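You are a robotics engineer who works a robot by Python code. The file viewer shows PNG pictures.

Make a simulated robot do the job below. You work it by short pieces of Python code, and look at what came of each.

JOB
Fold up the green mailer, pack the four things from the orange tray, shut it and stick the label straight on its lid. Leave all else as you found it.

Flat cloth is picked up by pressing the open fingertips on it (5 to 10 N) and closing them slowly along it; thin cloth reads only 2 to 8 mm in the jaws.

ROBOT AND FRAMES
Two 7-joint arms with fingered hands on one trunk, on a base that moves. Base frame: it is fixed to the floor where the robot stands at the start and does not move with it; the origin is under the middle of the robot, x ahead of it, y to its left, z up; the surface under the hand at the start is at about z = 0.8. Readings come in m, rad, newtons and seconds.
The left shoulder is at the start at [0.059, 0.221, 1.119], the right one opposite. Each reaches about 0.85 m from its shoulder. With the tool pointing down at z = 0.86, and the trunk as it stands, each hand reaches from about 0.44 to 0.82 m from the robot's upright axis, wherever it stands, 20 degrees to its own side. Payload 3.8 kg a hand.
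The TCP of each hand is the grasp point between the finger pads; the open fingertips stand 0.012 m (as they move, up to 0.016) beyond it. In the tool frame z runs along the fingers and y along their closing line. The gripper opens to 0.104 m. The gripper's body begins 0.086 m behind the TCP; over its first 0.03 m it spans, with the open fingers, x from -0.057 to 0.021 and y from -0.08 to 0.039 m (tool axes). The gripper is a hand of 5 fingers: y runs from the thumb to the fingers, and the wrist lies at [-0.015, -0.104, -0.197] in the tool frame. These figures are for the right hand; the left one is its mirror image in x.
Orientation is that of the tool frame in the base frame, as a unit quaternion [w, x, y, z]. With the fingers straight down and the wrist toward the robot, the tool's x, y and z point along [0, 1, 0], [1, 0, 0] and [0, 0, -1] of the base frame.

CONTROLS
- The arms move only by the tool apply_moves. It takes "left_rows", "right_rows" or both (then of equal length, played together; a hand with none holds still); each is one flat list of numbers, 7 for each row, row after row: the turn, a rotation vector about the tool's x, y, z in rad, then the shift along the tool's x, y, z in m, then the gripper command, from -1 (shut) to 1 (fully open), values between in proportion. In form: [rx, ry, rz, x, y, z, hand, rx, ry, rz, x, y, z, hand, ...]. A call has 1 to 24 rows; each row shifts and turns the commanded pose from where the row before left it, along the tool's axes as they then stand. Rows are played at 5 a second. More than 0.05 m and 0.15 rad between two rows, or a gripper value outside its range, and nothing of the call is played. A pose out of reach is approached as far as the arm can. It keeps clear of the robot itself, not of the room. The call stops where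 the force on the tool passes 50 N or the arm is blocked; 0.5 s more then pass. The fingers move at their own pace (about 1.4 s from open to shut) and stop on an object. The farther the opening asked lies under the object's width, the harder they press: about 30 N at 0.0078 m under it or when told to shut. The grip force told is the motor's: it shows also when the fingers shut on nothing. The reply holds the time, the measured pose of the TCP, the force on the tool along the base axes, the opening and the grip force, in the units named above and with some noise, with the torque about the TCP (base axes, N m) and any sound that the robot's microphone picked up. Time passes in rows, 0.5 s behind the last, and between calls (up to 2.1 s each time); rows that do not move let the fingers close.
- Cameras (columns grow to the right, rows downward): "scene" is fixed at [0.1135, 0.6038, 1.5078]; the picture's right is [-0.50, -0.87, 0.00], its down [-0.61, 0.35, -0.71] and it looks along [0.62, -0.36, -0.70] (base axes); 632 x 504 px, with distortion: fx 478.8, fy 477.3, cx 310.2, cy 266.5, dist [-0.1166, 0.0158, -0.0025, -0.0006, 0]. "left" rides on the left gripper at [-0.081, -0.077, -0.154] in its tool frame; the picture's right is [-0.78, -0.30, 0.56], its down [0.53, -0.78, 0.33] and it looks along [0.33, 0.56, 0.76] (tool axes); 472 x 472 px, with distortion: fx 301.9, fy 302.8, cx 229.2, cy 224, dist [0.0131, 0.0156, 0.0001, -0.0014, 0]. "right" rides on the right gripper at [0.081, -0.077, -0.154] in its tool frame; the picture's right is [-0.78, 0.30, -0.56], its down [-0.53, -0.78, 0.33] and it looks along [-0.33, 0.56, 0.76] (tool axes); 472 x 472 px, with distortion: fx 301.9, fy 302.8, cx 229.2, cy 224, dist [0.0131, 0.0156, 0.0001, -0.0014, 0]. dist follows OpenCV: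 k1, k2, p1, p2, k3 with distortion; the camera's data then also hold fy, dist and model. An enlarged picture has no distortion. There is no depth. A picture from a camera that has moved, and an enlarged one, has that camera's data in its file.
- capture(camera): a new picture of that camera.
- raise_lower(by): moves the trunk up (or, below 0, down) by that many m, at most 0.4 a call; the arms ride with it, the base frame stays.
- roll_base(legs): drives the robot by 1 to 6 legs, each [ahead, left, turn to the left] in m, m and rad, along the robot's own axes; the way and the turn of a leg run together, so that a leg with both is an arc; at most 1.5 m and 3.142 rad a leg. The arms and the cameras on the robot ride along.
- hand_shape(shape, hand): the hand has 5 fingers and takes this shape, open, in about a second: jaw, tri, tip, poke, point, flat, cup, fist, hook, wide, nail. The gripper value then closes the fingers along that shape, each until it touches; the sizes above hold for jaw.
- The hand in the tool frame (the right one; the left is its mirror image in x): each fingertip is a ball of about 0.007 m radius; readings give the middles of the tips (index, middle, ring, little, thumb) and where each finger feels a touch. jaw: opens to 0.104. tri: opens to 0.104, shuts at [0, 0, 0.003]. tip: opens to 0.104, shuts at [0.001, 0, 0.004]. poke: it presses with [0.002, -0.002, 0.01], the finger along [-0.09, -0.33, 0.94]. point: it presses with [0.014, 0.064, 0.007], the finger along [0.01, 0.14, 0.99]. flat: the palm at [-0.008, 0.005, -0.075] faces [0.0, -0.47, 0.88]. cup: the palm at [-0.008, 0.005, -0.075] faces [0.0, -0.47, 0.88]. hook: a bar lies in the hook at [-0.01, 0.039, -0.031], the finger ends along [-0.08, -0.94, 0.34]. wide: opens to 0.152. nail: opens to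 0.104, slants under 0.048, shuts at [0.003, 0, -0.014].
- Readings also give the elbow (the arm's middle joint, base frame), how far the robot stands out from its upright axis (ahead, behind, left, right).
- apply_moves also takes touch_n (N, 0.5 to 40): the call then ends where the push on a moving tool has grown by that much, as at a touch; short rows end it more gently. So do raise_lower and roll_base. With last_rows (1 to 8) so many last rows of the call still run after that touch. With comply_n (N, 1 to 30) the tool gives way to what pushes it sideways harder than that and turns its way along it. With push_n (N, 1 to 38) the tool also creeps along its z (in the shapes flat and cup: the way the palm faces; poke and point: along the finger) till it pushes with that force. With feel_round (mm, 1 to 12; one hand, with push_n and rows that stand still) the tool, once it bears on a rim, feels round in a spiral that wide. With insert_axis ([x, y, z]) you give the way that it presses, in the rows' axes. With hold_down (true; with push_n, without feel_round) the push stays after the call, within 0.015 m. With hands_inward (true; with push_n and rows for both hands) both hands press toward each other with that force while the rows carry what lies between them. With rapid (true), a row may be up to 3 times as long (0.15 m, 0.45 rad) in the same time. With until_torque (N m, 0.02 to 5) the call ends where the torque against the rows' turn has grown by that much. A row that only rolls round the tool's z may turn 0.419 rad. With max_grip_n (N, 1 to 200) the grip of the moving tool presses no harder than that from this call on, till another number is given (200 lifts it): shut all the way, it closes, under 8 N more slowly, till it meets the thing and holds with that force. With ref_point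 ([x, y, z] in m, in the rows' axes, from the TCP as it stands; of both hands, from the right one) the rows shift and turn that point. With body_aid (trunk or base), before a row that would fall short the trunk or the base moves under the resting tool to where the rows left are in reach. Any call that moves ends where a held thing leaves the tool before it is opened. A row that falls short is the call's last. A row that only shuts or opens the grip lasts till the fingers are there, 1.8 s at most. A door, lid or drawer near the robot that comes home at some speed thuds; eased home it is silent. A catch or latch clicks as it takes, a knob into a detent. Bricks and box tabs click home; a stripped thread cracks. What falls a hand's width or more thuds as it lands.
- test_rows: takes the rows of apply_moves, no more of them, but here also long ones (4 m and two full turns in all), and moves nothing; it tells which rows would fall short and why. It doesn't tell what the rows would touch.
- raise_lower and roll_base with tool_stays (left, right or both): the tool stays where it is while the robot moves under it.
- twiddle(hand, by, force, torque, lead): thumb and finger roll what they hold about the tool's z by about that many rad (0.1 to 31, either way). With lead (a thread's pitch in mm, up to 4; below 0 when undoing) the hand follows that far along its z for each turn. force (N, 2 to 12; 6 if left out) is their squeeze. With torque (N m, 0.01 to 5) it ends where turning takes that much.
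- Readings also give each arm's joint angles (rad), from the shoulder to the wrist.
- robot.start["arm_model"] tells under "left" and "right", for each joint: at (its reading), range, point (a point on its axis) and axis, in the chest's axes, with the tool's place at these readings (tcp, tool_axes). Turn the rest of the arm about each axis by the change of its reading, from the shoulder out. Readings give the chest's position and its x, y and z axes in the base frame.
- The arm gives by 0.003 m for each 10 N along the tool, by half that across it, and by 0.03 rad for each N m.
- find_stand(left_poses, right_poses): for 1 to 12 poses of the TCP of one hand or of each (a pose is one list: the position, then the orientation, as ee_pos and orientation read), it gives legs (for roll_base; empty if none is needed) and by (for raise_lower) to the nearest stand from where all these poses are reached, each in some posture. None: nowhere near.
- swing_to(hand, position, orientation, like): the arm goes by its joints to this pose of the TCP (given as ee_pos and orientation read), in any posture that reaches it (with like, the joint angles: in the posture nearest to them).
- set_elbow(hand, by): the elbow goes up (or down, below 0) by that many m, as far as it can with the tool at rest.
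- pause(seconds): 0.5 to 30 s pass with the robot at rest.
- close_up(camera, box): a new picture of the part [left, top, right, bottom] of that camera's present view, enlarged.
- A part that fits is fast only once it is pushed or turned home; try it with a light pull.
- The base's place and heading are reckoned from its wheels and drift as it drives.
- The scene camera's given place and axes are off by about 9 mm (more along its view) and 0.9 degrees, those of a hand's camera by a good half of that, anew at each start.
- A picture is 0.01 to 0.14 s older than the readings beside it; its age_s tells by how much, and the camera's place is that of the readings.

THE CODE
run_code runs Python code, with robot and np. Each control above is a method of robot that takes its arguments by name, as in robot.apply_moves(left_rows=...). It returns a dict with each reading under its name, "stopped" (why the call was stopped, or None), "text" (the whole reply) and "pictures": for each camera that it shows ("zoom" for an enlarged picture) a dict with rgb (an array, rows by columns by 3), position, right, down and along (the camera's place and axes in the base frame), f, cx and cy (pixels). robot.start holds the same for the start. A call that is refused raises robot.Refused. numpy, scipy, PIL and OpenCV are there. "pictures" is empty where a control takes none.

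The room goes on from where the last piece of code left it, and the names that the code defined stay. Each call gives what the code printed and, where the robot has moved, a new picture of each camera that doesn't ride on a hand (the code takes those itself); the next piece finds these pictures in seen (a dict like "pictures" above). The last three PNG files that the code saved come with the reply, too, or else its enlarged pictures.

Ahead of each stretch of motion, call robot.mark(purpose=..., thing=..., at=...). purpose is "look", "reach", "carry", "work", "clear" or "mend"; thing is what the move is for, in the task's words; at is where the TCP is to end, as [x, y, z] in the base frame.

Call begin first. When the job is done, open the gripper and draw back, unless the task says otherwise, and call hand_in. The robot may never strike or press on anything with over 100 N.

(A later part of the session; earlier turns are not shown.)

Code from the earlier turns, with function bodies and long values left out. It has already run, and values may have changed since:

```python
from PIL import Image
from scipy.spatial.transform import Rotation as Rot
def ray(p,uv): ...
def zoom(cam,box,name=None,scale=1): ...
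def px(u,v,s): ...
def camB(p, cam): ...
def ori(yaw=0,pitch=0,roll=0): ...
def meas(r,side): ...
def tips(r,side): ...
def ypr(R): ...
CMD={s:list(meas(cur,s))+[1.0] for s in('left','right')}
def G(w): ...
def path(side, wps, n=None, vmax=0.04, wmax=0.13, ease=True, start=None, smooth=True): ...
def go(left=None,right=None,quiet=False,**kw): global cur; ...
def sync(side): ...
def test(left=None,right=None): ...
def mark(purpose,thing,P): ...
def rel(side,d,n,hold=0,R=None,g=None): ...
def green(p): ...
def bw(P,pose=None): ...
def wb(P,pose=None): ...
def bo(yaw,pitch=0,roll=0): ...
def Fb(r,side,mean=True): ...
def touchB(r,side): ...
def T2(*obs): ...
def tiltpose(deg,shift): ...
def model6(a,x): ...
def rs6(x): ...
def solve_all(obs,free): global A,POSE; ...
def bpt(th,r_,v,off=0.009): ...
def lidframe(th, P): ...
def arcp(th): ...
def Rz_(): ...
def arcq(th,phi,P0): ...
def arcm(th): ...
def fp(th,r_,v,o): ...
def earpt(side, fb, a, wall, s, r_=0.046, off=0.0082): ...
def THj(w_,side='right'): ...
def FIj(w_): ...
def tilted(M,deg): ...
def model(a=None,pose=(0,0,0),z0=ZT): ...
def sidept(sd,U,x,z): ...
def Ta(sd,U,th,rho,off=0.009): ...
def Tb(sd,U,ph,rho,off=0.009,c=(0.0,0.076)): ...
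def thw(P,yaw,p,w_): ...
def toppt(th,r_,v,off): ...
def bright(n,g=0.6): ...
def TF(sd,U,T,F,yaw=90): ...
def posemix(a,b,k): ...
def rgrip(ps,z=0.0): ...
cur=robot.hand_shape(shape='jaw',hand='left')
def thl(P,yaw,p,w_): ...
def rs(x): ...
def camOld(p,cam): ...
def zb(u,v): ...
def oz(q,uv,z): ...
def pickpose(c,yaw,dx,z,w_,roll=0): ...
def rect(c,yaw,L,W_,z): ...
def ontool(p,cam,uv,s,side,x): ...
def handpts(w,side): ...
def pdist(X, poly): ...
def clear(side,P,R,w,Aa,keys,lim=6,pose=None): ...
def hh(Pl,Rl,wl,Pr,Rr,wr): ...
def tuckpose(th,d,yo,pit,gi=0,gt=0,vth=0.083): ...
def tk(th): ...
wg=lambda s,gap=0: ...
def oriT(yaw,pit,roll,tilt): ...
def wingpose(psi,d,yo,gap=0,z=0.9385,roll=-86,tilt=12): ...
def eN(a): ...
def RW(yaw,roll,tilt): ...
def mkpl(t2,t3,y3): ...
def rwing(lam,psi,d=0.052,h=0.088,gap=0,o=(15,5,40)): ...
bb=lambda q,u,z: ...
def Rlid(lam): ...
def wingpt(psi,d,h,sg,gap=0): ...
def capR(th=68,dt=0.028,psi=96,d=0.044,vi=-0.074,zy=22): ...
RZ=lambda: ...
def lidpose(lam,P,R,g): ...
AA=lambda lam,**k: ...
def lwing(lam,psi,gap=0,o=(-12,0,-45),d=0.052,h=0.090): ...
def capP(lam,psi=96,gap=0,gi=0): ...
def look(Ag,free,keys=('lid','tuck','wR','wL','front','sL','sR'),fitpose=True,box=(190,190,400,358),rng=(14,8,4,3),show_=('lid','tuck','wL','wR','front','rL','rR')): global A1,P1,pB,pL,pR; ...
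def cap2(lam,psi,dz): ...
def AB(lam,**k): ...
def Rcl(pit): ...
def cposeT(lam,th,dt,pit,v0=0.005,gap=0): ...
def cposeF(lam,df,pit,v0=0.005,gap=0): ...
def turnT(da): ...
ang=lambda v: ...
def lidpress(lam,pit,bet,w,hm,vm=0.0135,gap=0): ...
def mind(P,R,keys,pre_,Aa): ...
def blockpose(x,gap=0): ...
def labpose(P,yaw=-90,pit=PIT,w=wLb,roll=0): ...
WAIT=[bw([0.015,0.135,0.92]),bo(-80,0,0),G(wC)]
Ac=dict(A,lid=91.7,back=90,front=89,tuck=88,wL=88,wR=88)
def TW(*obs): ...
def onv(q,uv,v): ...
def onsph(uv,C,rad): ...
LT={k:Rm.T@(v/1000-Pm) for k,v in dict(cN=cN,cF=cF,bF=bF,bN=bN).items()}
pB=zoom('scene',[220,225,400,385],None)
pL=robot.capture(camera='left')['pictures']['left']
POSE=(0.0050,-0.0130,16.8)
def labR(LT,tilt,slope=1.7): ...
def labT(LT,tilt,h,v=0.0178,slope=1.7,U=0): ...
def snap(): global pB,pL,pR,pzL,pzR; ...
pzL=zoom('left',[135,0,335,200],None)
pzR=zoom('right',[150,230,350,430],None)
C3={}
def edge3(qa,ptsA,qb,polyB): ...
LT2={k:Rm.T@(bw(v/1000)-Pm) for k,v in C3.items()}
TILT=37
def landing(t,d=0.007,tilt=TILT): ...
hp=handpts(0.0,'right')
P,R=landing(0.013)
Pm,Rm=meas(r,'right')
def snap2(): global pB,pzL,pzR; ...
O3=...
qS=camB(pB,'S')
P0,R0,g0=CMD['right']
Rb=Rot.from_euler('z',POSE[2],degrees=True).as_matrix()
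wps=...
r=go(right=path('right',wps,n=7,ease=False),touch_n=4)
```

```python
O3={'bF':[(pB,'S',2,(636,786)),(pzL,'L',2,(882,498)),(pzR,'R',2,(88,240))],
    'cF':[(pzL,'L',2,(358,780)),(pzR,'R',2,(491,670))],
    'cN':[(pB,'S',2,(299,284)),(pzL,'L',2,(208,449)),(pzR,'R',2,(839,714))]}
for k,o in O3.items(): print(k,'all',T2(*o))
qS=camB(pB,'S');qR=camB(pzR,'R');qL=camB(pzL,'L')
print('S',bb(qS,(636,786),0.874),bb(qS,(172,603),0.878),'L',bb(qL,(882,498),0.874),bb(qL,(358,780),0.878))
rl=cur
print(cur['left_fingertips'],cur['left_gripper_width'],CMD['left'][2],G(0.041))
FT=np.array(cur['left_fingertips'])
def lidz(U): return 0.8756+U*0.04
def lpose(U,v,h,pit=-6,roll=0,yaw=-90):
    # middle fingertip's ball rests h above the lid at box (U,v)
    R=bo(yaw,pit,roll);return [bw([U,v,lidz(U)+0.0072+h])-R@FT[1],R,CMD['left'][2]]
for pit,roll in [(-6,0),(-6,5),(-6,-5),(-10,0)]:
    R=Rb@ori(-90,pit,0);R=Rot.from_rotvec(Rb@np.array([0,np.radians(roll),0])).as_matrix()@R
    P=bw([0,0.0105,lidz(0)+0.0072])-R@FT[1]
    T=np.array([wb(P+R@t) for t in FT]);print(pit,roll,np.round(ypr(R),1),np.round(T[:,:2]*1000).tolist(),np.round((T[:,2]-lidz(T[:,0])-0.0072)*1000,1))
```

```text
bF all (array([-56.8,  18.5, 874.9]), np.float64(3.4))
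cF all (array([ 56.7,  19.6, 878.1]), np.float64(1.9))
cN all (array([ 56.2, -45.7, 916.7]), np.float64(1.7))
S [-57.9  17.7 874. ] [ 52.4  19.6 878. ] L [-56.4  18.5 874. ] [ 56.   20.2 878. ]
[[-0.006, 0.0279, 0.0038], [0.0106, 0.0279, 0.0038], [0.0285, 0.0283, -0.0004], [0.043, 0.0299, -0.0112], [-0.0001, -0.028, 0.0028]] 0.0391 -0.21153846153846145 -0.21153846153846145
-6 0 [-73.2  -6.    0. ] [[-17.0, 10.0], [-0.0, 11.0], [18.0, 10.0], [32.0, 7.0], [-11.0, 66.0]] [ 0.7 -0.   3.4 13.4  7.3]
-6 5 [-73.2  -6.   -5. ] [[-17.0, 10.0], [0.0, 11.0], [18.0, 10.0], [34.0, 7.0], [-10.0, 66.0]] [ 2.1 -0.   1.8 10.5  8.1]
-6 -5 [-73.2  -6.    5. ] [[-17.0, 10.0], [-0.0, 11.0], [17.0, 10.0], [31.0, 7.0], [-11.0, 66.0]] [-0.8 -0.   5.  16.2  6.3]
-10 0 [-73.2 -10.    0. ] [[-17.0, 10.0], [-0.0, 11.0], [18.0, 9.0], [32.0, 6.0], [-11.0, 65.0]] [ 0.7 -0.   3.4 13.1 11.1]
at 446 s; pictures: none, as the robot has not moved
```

```python
def lpose(U,v,h,pit=-6,roll=-1.5,yaw=-90):
    R=bo(yaw,pit,roll);return (bw([U,v,lidz(U)+0.0072+h])-R@FT[1],R,CMD['left'][2])
a=lpose(0.001,0.016,0.020);b=lpose(0.001,0.0120,0.008);c=lpose(0.001,0.0115,-0.006)
print(hh(c[0],c[1],0.04,CMD['right'][0],CMD['right'][1],0.0))
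pl=path('left',[a],vmax=0.02)
pl2=path('left',[b,c],start=pl[-1],n=9,ease=False)
print(len(pl));test(pl+pl2)
mark('work','label',lpose(0.001,0.0115,0)[0])
r=go(left=pl)
print(np.round(wb(tips(r,'left'))*1000,1))
d=meas(r,'left')[0]-CMD['left'][0];d[2]=0
pl2=[[p[0]-d*min(1,(i+1)/3),p[1],p[2]] for i,p in enumerate(pl2)]
r=go(left=pl2,touch_n=6)
print(np.round(wb(tips(r,'left'))*1000,1),touchB(r,'left'),Fb(r,'left'),Fb(r,'right'))
def snap3():
    global pB,pzR,pL
    pB=zoom('scene',[255,215,405,335],None);Image.fromarray(pB['rgb']).resize((1264,1008),Image.LANCZOS).save('b.png')
    pL=zoom('left',[100,100,380,380],None);Image.fromarray(pL['rgb']).resize((944,944),Image.LANCZOS).save('lz.png')
    pzR=zoom('right',[150,230,350,430],None)
    Image.fromarray(np.clip((pzR['rgb']/255.)**0.6*255,0,255).astype(np.uint8)).resize((944,944),Image.LANCZOS).save('rz.png')
snap3()
```

```text
(0.007, 'i2', 'r0')
7
every row is in reach
left fingertips at the last pose, as now bent (base frame): [[0.597, 0.336, 0.877], [0.611, 0.345, 0.876], [0.626, 0.354, 0.88], [0.64, 0.36, 0.891], [0.571, 0.385, 0.883]]
t 448.2 stopped: None
left P [-16.   26.4 908.9] ypr [-73.1  -6.   -1.5] dP [ 0.6  0.7 -0.9] F [ 0.1 -0.9 -0.6] w 0.0391 gf 0.2 
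  | right_touch: [[0.0069, 0.0028, 0.0048], [-0.0097, -0.0014, 0.0026], [-0.0257, -0.0042, -0.0012], -, [-0.001, 0.0007, 0.0033]]
  | left joints allow a turn about the tool's z of: [1.745, -3.491]
[[-14.8  16.5 902.4]
 [  1.8  16.5 901.9]
 [ 19.8  15.7 905.6]
 [ 34.6  13.  915.8]
 [ -8.8  72.  909. ]]
t 450.5 stopped: stopped in row 9 (left hand): the force on the tool changed by as much as was asked; the commanded pose now lies on the row's line, as far along as the tool got
left P [-14.3  19.7 891.6] ypr [-73.1  -5.3  -1.4] dP [ 1.5 -1.1  7.8] F [0.2 0.6 0.2] w 0.0398 gf 0.0 
  | left_touch: [[-0.0018, 0.0285, 0.0115], [0.015, 0.0257, 0.0124], -, -, -]
  | right_touch: [[0.0068, 0.0019, 0.0036], [-0.0097, -0.0022, 0.0028], [-0.0255, -0.0039, -0.0018], -, [0.0006, -0.0005, 0.0038]]
  | left joints allow a turn about the tool's z of: [1.571, -3.491]
  | stopped in row 9 (left hand): the force on the tool changed by as much as was asked; the commanded pose now lies on the row's line, as far along as the tool got
[[-14.9  10.  885.6]
 [  1.9  10.2 885.2]
 [ 19.4   8.7 888.7]
 [ 34.2   6.1 898.9]
 [ -9.2  65.  891.4]] [[-11.2, 9.6, 877.6], [5.6, 12.5, 876.5], None, None, None] [0.33 0.5  0.2 ] [ 0.38  0.94 -0.6 ]
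at 450 s; pictures: scene, b.png, lz.png, rz.png
```

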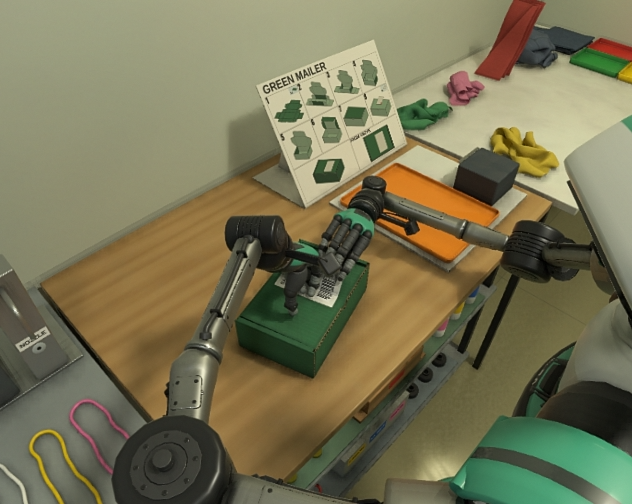

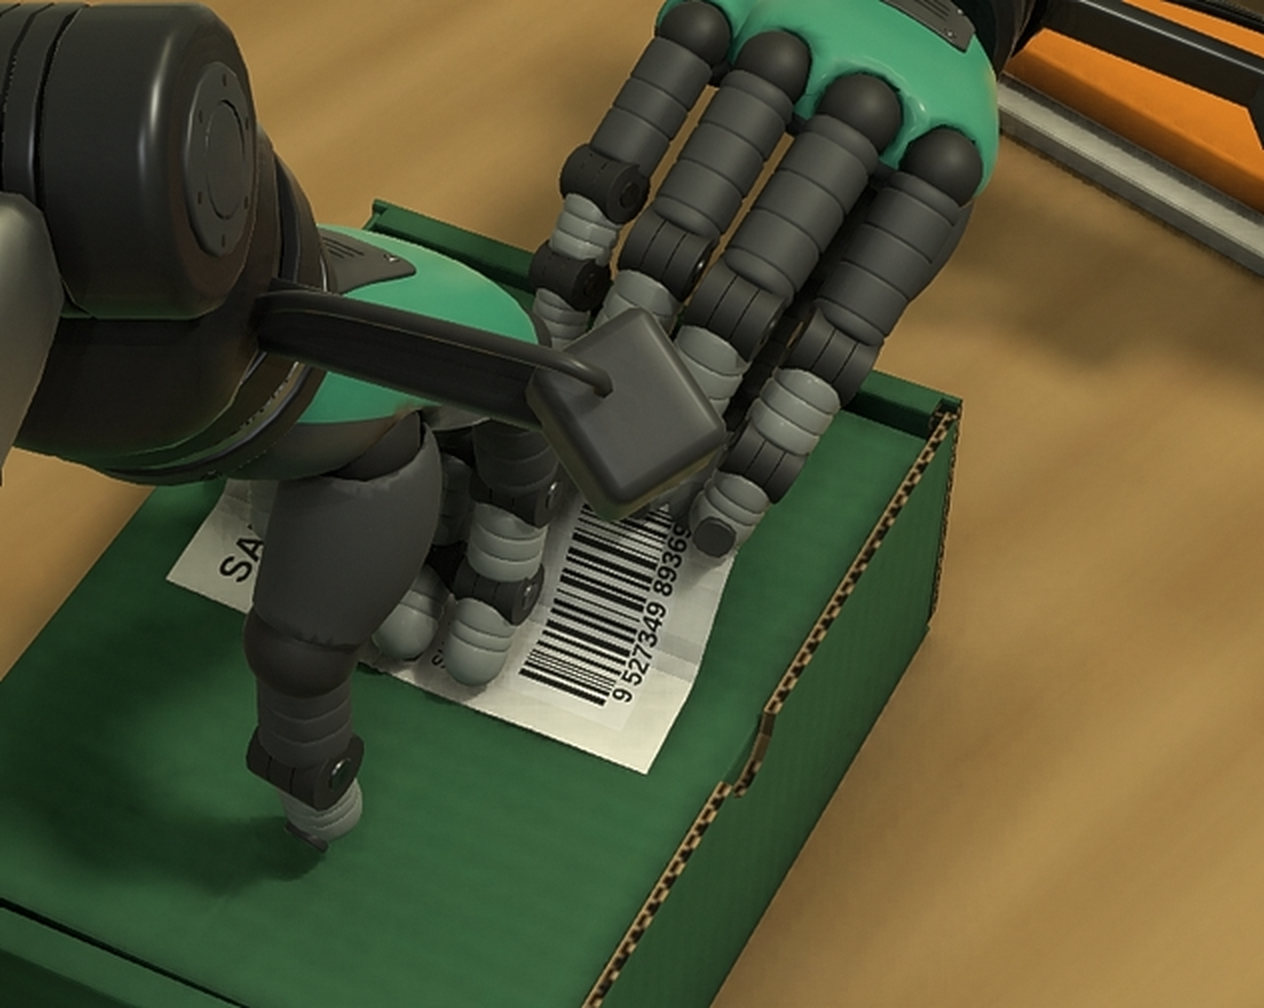

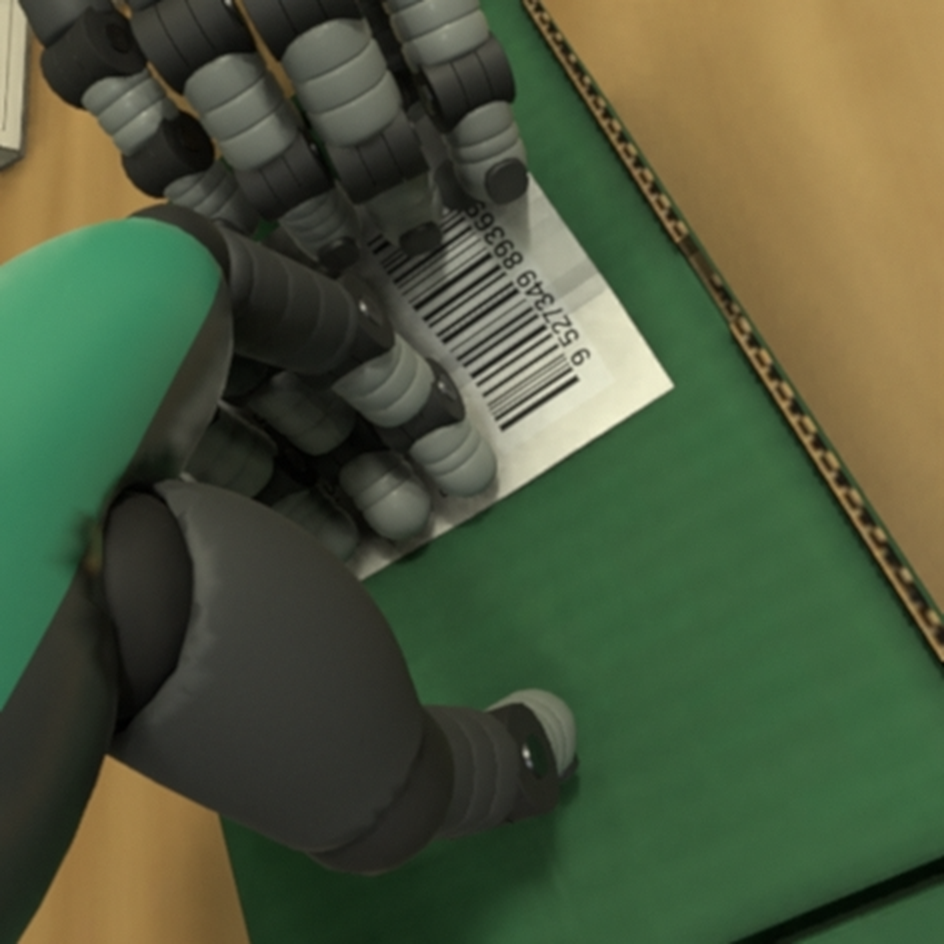

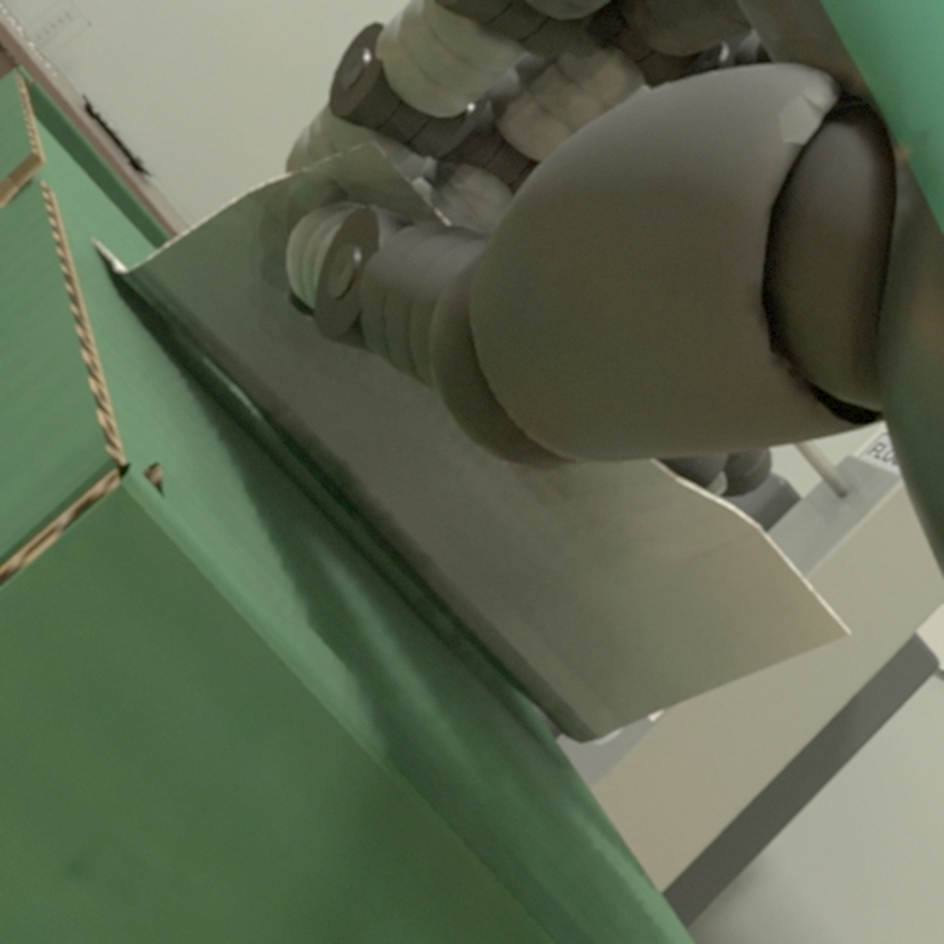

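```python
sync('left')
qS=camB(pB,'S');qR=camB(pzR,'R');qL=camB(pL,'L')
print('bF',T2((pB,'S',2,(647,773)),(pL,'L',2,(675,385)),(pzR,'R',2,(92,238))))
print('b1',T2((pB,'S',2,(693,685)),(pL,'L',2,(612,287)),(pzR,'R',2,(125,273))))
for z in (0.874,0.876): print('S b',bb(qS,(647,773),z),bb(qS,(693,685),z))
for z in (0.878,0.880,0.882): print('S c',bb(qS,(166,578),z))
print('L edge',bb(qL,(675,385),0.8745),bb(qL,(495,503),0.876),bb(qL,(358,580),0.877))
def onU(q,uv,U):
    d=Rb.T@ray(q,px(*uv,2))[0];o=wb(q['position']);return np.round((o+d*(U-o[0])/d[0])*1000,1)
for uv in [(560,733),(583,742),(640,722),(730,680),(851,632)]: print(uv,onU(qR,uv,0.056))
print(np.round(wb(tips(r,'right'))*1000,1))
print(r['text'])
```

```text
bF (array([-58.4,  14. , 874.4]), np.float64(2.1))
b1 (array([-57.5, -10.9, 876.8]), np.float64(3.1))
S b [-58.4  13.4 874. ] [-56.7 -13.3 874. ]
S b [-59.1  15.  876. ] [-57.4 -11.6 876. ]
S c [ 57.3  13.8 878. ]
S c [ 56.3  15.4 880. ]
S c [ 55.2  16.9 882. ]
L edge [-59.1  14.5 874.5] [-16.   16.1 876. ] [ 19.5  14.8 877. ]
(560, 733) [ 56.   -5.9 880.4]
(583, 742) [ 56.  -11.4 882.6]
(640, 722) [ 56.  -17.4 891.9]
(730, 680) [ 56.  -25.  907.1]
(851, 632) [ 56.  -35.9 925.5]
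[[-53.5 -29.4 910.2]
 [-35.1 -29.1 913.1]
 [-21.2 -33.8 918.5]
 [ -7.1 -41.9 930.1]
 [-44.7 -35.2 902.2]]
time_s: 450.5
left_ee_pos: [0.5872, 0.3597, 0.8916]
left_orientation: [-0.041, 0.957, 0.288, -0.025]
left_ft_force: [0.0, 0.6, 0.2]
left_torque: [-0.03, -0.02, -0.01]
left_gripper_width: 0.0398
left_finger_force: 0.0
left_shape: jaw
left_fingertips: [[-0.0057, 0.0273, 0.0036], [0.0111, 0.0271, 0.0036], [0.0285, 0.0283, -0.0004], [0.043, 0.0299, -0.0112], [-0.0001, -0.028, 0.0028]]
left_touch: [[-0.0018, 0.0285, 0.0115], [0.015, 0.0257, 0.0124], -, -, -]
left_joint angles: [1.649, 0.621, -1.503, 1.639, 1.674, -1.063, -0.304]
left_elbow: [0.2886, 0.6341, 1.0951]
right_ee_pos: [0.5966, 0.279, 0.9082]
right_orientation: [-0.023, -0.354, 0.788, 0.503]
right_ft_force: [-0.2, 1.0, -0.6]
right_torque: [-0.01, -0.01, 0.02]
right_gripper_width: 0.0
right_finger_force: 8.0
right_shape: jaw
right_fingertips: [[0.0063, 0.0071, 0.0036], [-0.0121, 0.0039, 0.0043], [-0.0266, 0.0016, -0.001], [-0.0431, 0.0025, -0.0123], [0.0009, -0.005, 0.0034]]
right_touch: [[0.0068, 0.0019, 0.0036], [-0.0097, -0.0022, 0.0028], [-0.0255, -0.0039, -0.0018], -, [0.0006, -0.0005, 0.0038]]
right_joint angles: [0.937, 0.417, -0.576, 1.052, 2.344, -1.73, -1.845]
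right_elbow: [0.4494, -0.0401, 0.9383]
left joints allow a turn about the tool's z of: [1.571, -3.491]
trunk travel left (down, up): [-0.198, 0.258]
robot x, y, heading: [0.0965, 0.1906, 0.296]
stands out: [0.639, 0.378, 0.435, 0.398]
chest position: [0.1166, 0.1984, 1.1236]
chest axes: [[0.942, 0.2868, -0.1746], [-0.2912, 0.9567, 0.0], [0.167, 0.0509, 0.9846]]
stopped in row 9 (left hand): the force on the tool changed by as much as was asked; the commanded pose now lies on the row's line, as far along as the tool got
at 450 s; pictures: none, as the robot has not moved
```

```python
mark('work','label',CMD['left'][0]+np.array([0,0,-0.001]))
r=go(left=rel('left',[0,0,-0.0042],2,hold=2))
print(np.round(wb(tips(r,'left'))*1000,1),touchB(r,'left'),Fb(r,'left'),Fb(r,'right'))
snap3()
# the right hand's way out
P0,R0,g0=CMD['right']
for d,w in [((0,0,0),0.010),((0,-0.02,0.003),0.012),((0,-0.05,0.010),0.02),((0,-0.07,0.025),0.03)]:
    print(d,clear('right',P0+Rb@np.array(d),R0,w,Ac,['lid','rR','sR'],lim=12)[:3])
```

```text
t 451.7 stopped: None
left P [-14.7  20.4 890.8] ypr [-73.1  -5.3  -1.4] dP [-0.4  0.7  3.4] F [-0.2  0.6  7.8] w 0.0402 gf 0.1 
  | left_mean force: [-0.12, -0.54, 6.63]
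  | left_touch: [[-0.0026, 0.0287, 0.0106], [0.0156, 0.025, 0.011], -, -, -]
  | right_mean force: [0.4, 0.72, -1.31]
  | right_touch: [[0.0071, 0.0024, 0.0037], [-0.0097, -0.0018, 0.0028], [-0.0263, -0.0038, -0.0022], -, [0.0007, 0.0004, 0.0033]]
  | left joints allow a turn about the tool's z of: [1.745, -3.491]
[[-15.   10.1 884.1]
 [  1.8  11.1 885.4]
 [ 19.2   9.5 887.9]
 [ 34.    7.  898.1]
 [ -9.4  65.9 890.6]] [[-12.1, 10.1, 877.6], [6.1, 13.9, 877.2], None, None, None] [-0.4  -0.38  6.63] [ 0.73  0.38 -1.31]
(0, 0, 0) [(8.3, 't0.6', 'lid'), (8.3, 't1.0', 'lid'), (8.4, 't1.6', 'rR')]
(0, -0.02, 0.003) [(7.7, 't1.4', 'rR'), (8.3, 't1.5', 'sR'), (8.9, 't2.0', 'rR')]
(0, -0.05, 0.01) [(11.2, 't0.6', 'rR'), (11.2, 't0.6', 'sR'), (11.2, 't1.0', 'rR')]
(0, -0.07, 0.025) []
at 452 s; pictures: scene, b.png, lz.png, rz.png
```

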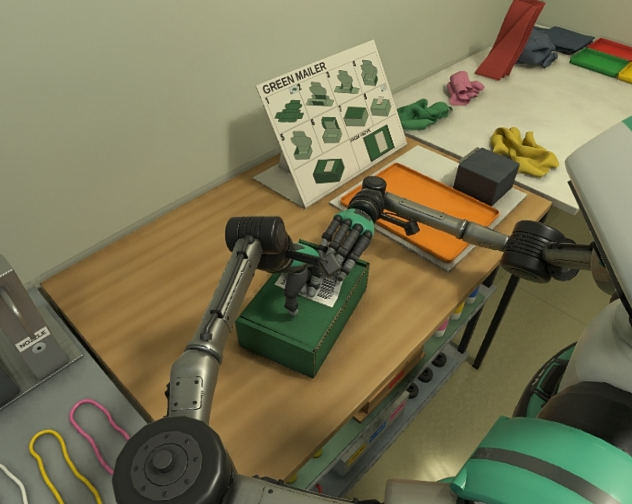

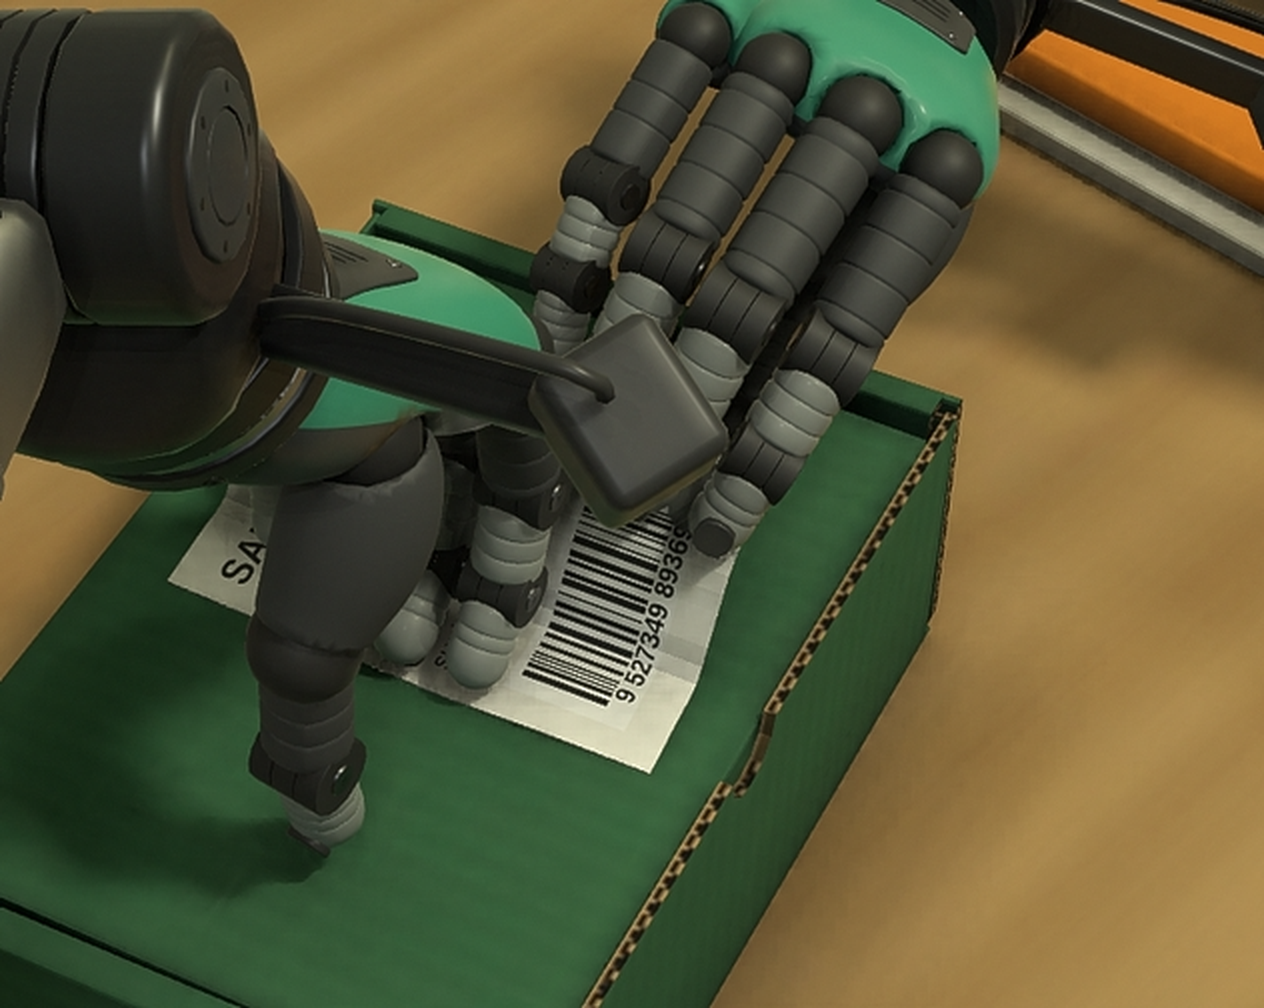

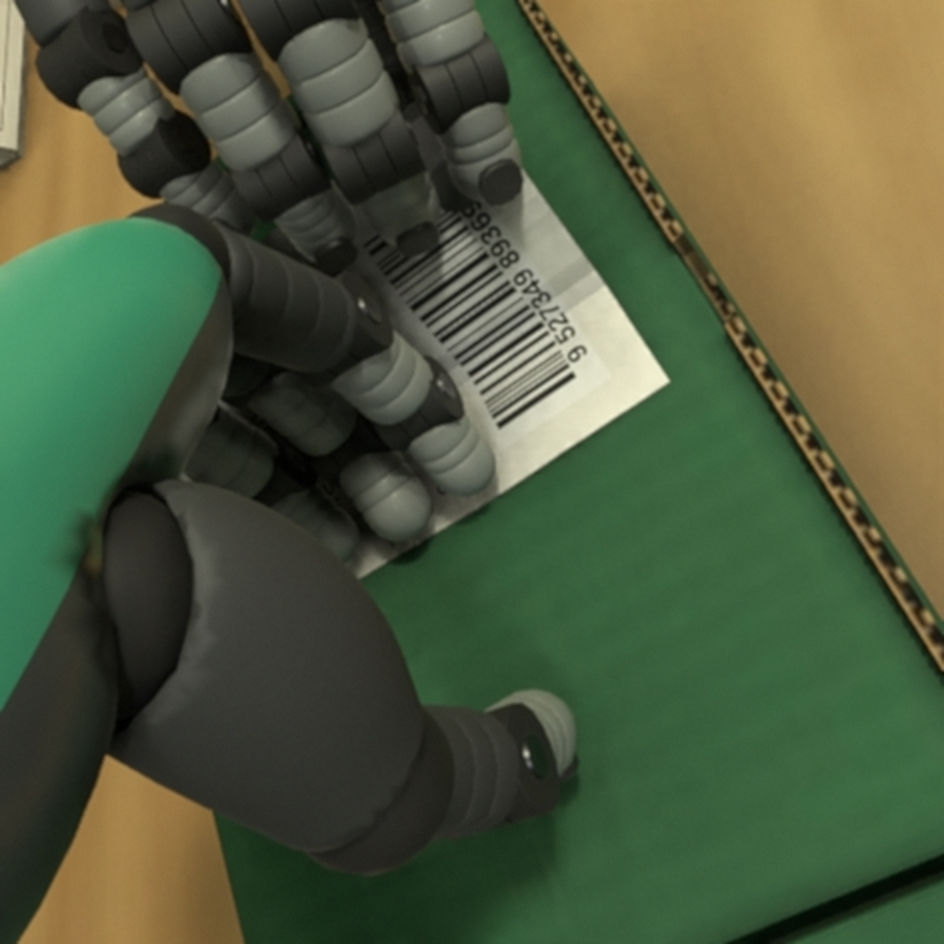

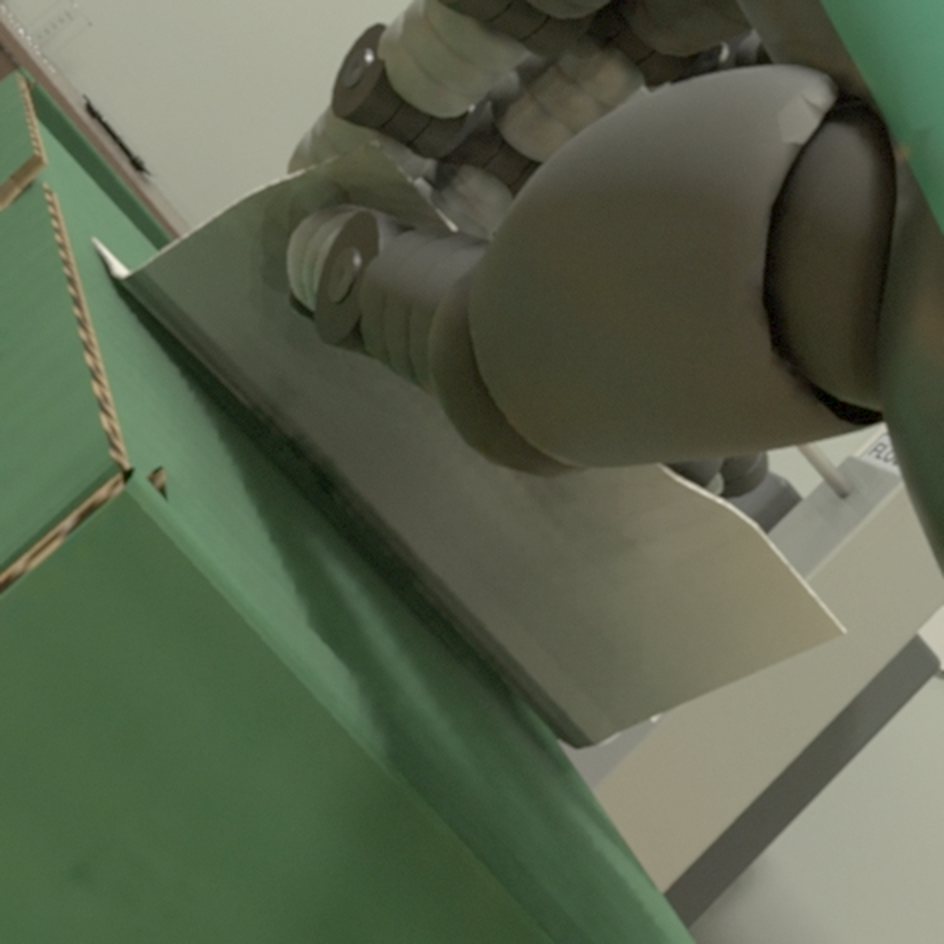

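```python
P0,R0,g0=CMD['right']
e=P0+Rb@np.array([0,-0.052,0.012])
mark('clear','label',e)
pr=[[P0,R0,G(0.007)],[P0,R0,G(0.007)],[P0,R0,G(0.007)]]
pr+=path('right',[(P0+Rb@np.array([0,-0.02,0.001]),None,G(0.014)),(e,None,G(0.022))],n=9,start=pr[-1])
r=go(right=pr)
print(touchB(r,'left'),Fb(r,'left'),touchB(r,'right'),Fb(r,'right'))
snap3()
```

```text
t 455.5 stopped: None
right P [ -14.5 -109.3  919. ] ypr [111.3  58.6 -18.6] dP [-1.8 -0.3 -2. ] F [ 0.2 -0.4  0.2] w 0.0214 gf 0.1 
  | left_touch: [-, [0.0146, 0.026, 0.0116], -, -, -]
  | right_touch: [-, -, -, -, [-0.0025, -0.0132, 0.0024]]
  | right joints allow a turn about the tool's z of: [5.061, -0.349]
[None, [6.1, 11.3, 875.1], None, None, None] [0.19 0.47 6.  ] [None, None, None, None, [-39.8, -90.9, 907.9]] [ 0.08 -0.42  0.2 ]
at 455 s; pictures: scene, b.png, lz.png, rz.png
```

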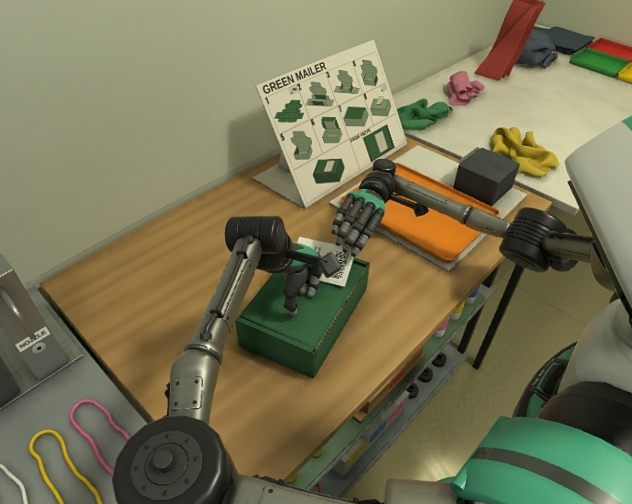

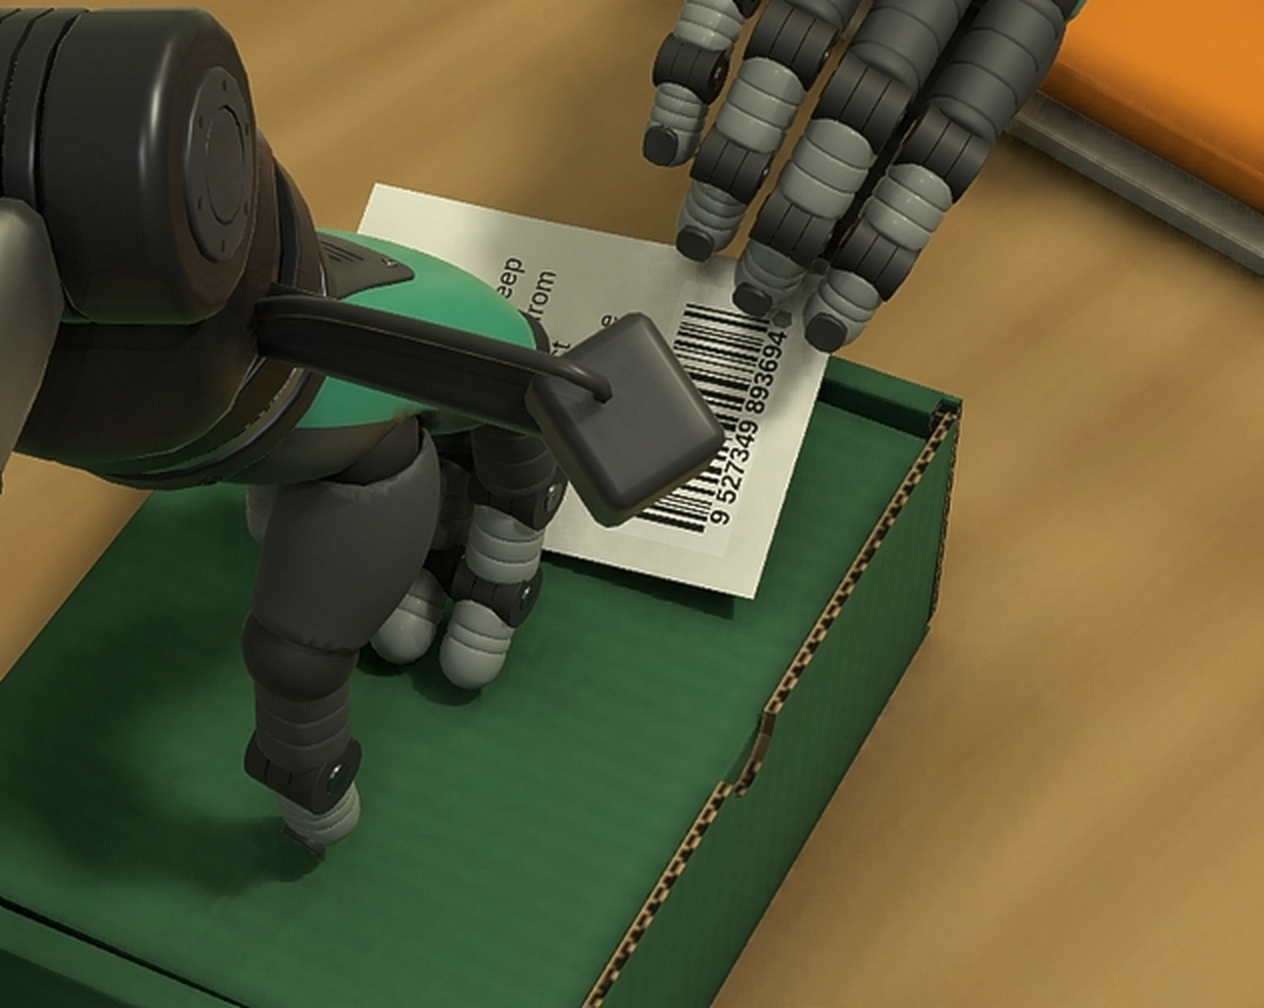

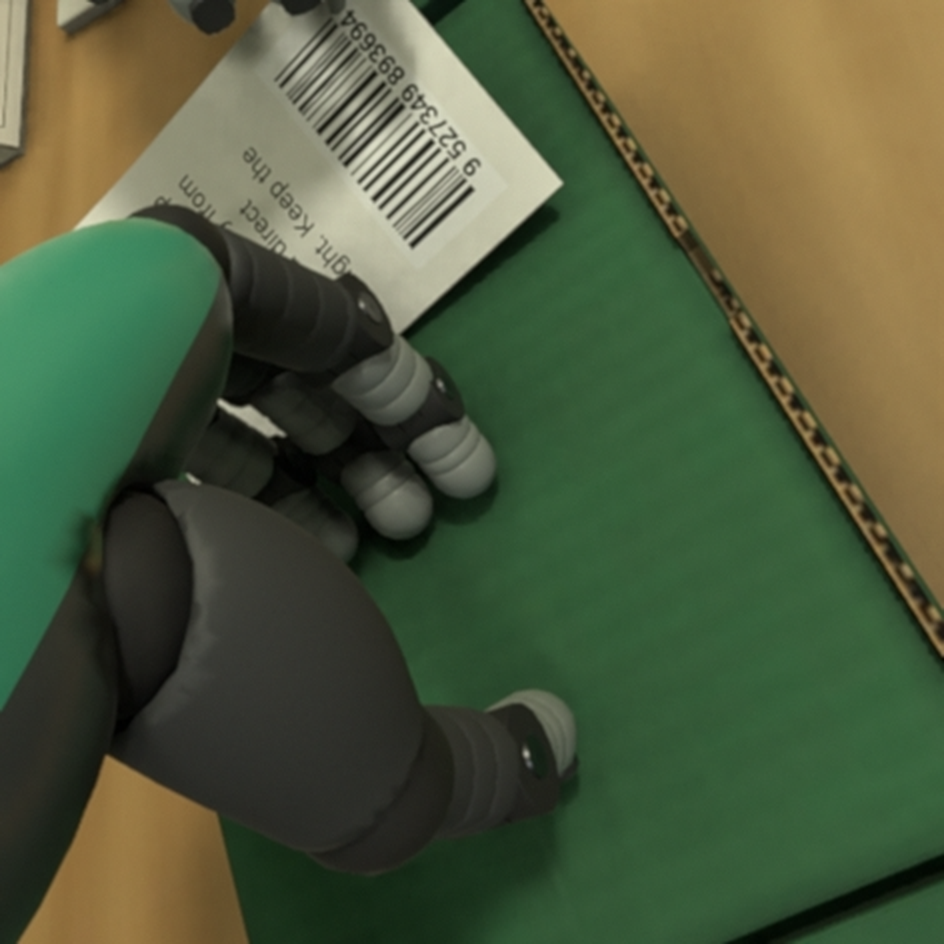

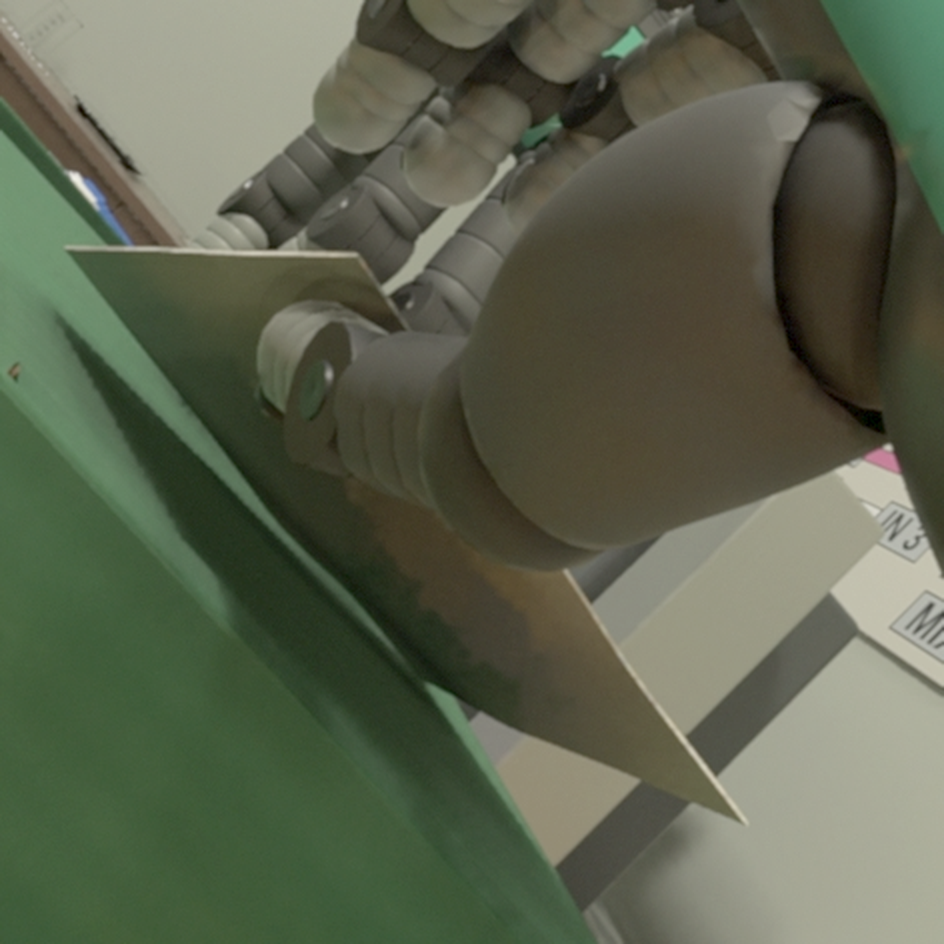

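```python
qS=camB(pB,'S');qR=camB(pzR,'R');qL=camB(pL,'L')
print('bF',T2((pB,'S',2,(754,598)),(pL,'L',2,(564,183)),(pzR,'R',2,(65,247))))
print('cN',T2((pB,'S',2,(377,183)),(pzR,'R',2,(748,825))))
for z in (0.8775,0.879): print('cF',bb(qR,(428,682),z))
print(np.round(wb(tips(r,'right'))*1000,1),np.round(wb(tips(r,'left'))*1000,1))
print(r['text'])
pz=zoom('right',[180,265,260,345],None)
Image.fromarray(np.clip((pz['rgb']/255.)**0.5*255,0,255).astype(np.uint8)).resize((944,944),Image.LANCZOS).save('rz.png')
```

```text
bF (array([-59.4, -36.9, 881.2]), np.float64(2.9))
cN (array([ 61.8, -93.7, 906.2]), np.float64(1.0))
cF [ 52.3 -28.2 877.5]
cF [ 44.  -40.2 879. ]
[[-57.2 -75.  929.5]
 [-41.3 -73.5 935.4]
 [-26.6 -75.6 942.1]
 [-13.8 -84.1 955.1]
 [-40.  -93.6 902.2]] [[-13.9   9.9 882.7]
 [  2.7   8.1 882.4]
 [ 20.3   7.9 886.6]
 [ 35.    5.3 896.8]
 [ -8.3  64.2 889.2]]
time_s: 455.5
left_ee_pos: [0.5884, 0.3595, 0.8894]
left_orientation: [-0.041, 0.957, 0.288, -0.024]
left_ft_force: [-0.1, 0.5, 6.0]
left_torque: [-0.1, -0.17, 0.01]
left_gripper_width: 0.0401
left_finger_force: 0.1
left_shape: jaw
left_fingertips: [[-0.0056, 0.0267, 0.0044], [0.011, 0.0285, 0.0041], [0.0285, 0.0283, -0.0004], [0.043, 0.0299, -0.0112], [-0.0001, -0.028, 0.0028]]
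left_touch: [-, [0.0146, 0.026, 0.0116], -, -, -]
left_joint angles: [1.646, 0.621, -1.503, 1.637, 1.67, -1.061, -0.305]
left_elbow: [0.2945, 0.6352, 1.094]
right_ee_pos: [0.6241, 0.2361, 0.919]
right_orientation: [-0.024, -0.355, 0.788, 0.503]
right_ft_force: [0.3, -0.3, 0.2]
right_torque: [0.0, 0.0, 0.03]
right_gripper_width: 0.0214
right_finger_force: 0.1
right_shape: jaw
right_fingertips: [[0.0059, 0.0176, 0.0037], [-0.0111, 0.0182, 0.0037], [-0.027, 0.0179, 0.0001], [-0.0426, 0.0202, -0.0124], [-0.0002, -0.0191, 0.0028]]
right_touch: [-, -, -, -, [-0.0025, -0.0132, 0.0024]]
right_joint angles: [1.007, 0.445, -0.538, 0.922, 2.353, -1.857, -1.85]
right_elbow: [0.461, -0.049, 0.954]
right joints allow a turn about the tool's z of: [5.061, -0.349]
trunk travel left (down, up): [-0.198, 0.258]
robot x, y, heading: [0.0965, 0.1906, 0.296]
stands out: [0.653, 0.378, 0.435, 0.402]
chest position: [0.1164, 0.1989, 1.1244]
chest axes: [[0.942, 0.2868, -0.1741], [-0.2913, 0.9566, 0.0], [0.1666, 0.0507, 0.9847]]
at 455 s; pictures: rz.png
```

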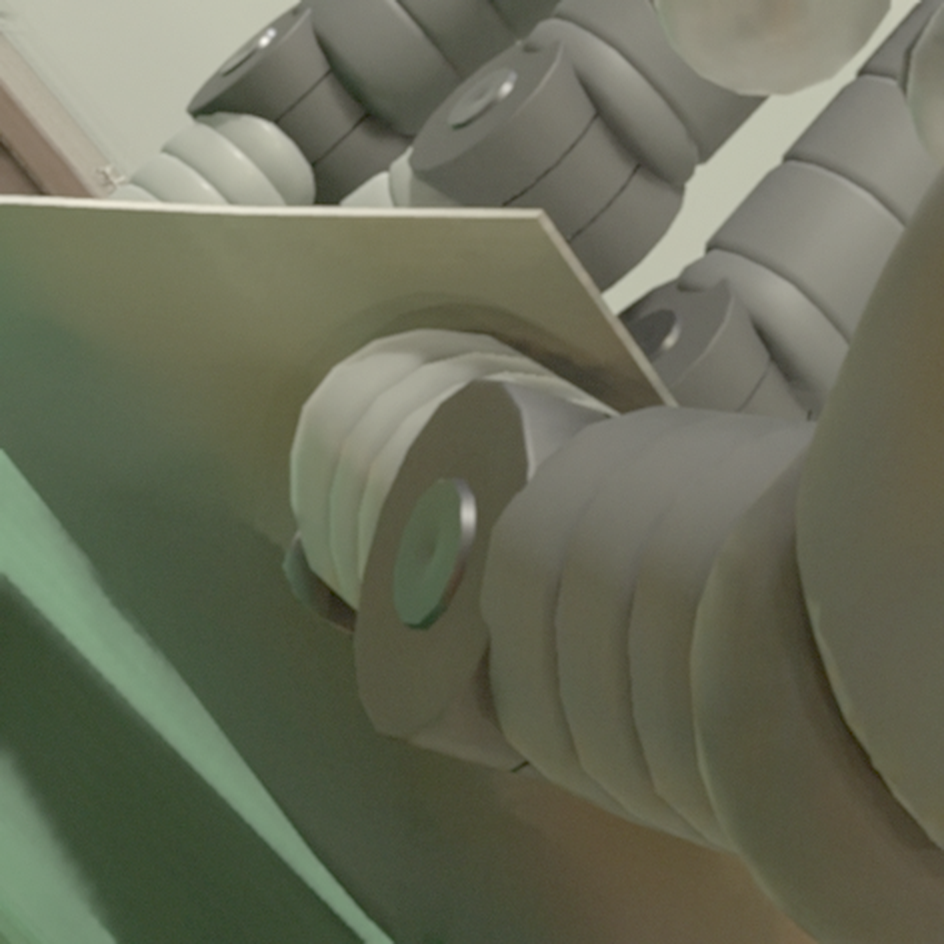

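```python
print(np.round(wb(WAIT[0])*1000,1),np.round(ypr(WAIT[1]),1))
sync('left')
P0,R0,g0=CMD['right'];PL,RL,gl=CMD['left']
Ph2=bw([-0.047,-0.030,0.936])
mark('mend','label',Ph2)
pl=path('left',[(PL+Rb@np.array([0.001,0.006,0.016]),None,None),(WAIT[0],WAIT[1],None)],n=10)
pr=[[P0+np.array([0,0,0.0007*i]),R0,g] for i,g in enumerate([G(0.014),G(0.007),-1,-1,-1,-1,-1,-1,-1,-1])]
r=go(pl,pr,max_grip_n=4)
print(touchB(r,'right'))
snap2()
```

```text
[ 15.2 134.6 920. ] [-62.4  -0.    0. ]
t 458.0 stopped: None
left P [-20.8 122.4 918.1] ypr [-62.1  -0.7   0. ] dP [-1.5  2.2 -1.9] F [-0.5 -0.8 -0.4] w 0.04 gf 0.0 
right P [ -14.7 -110.3  926.5] ypr [111.2  58.5 -18.6] dP [-2.  -1.3 -0.8] F [-0.5  0.5  0.8] w 0.0048 gf 2.6 
  | right_touch: [-, -, -, -, [-0.0003, -0.0008, 0.0015]]
  | left joints allow a turn about the tool's z of: [2.793, -3.142]
  | right joints allow a turn about the tool's z of: [5.061, -0.349]
[None, None, None, None, [-46.3, -86.5, 925.2]]
at 458 s; pictures: scene, b.png, lz.png, rz.png
```

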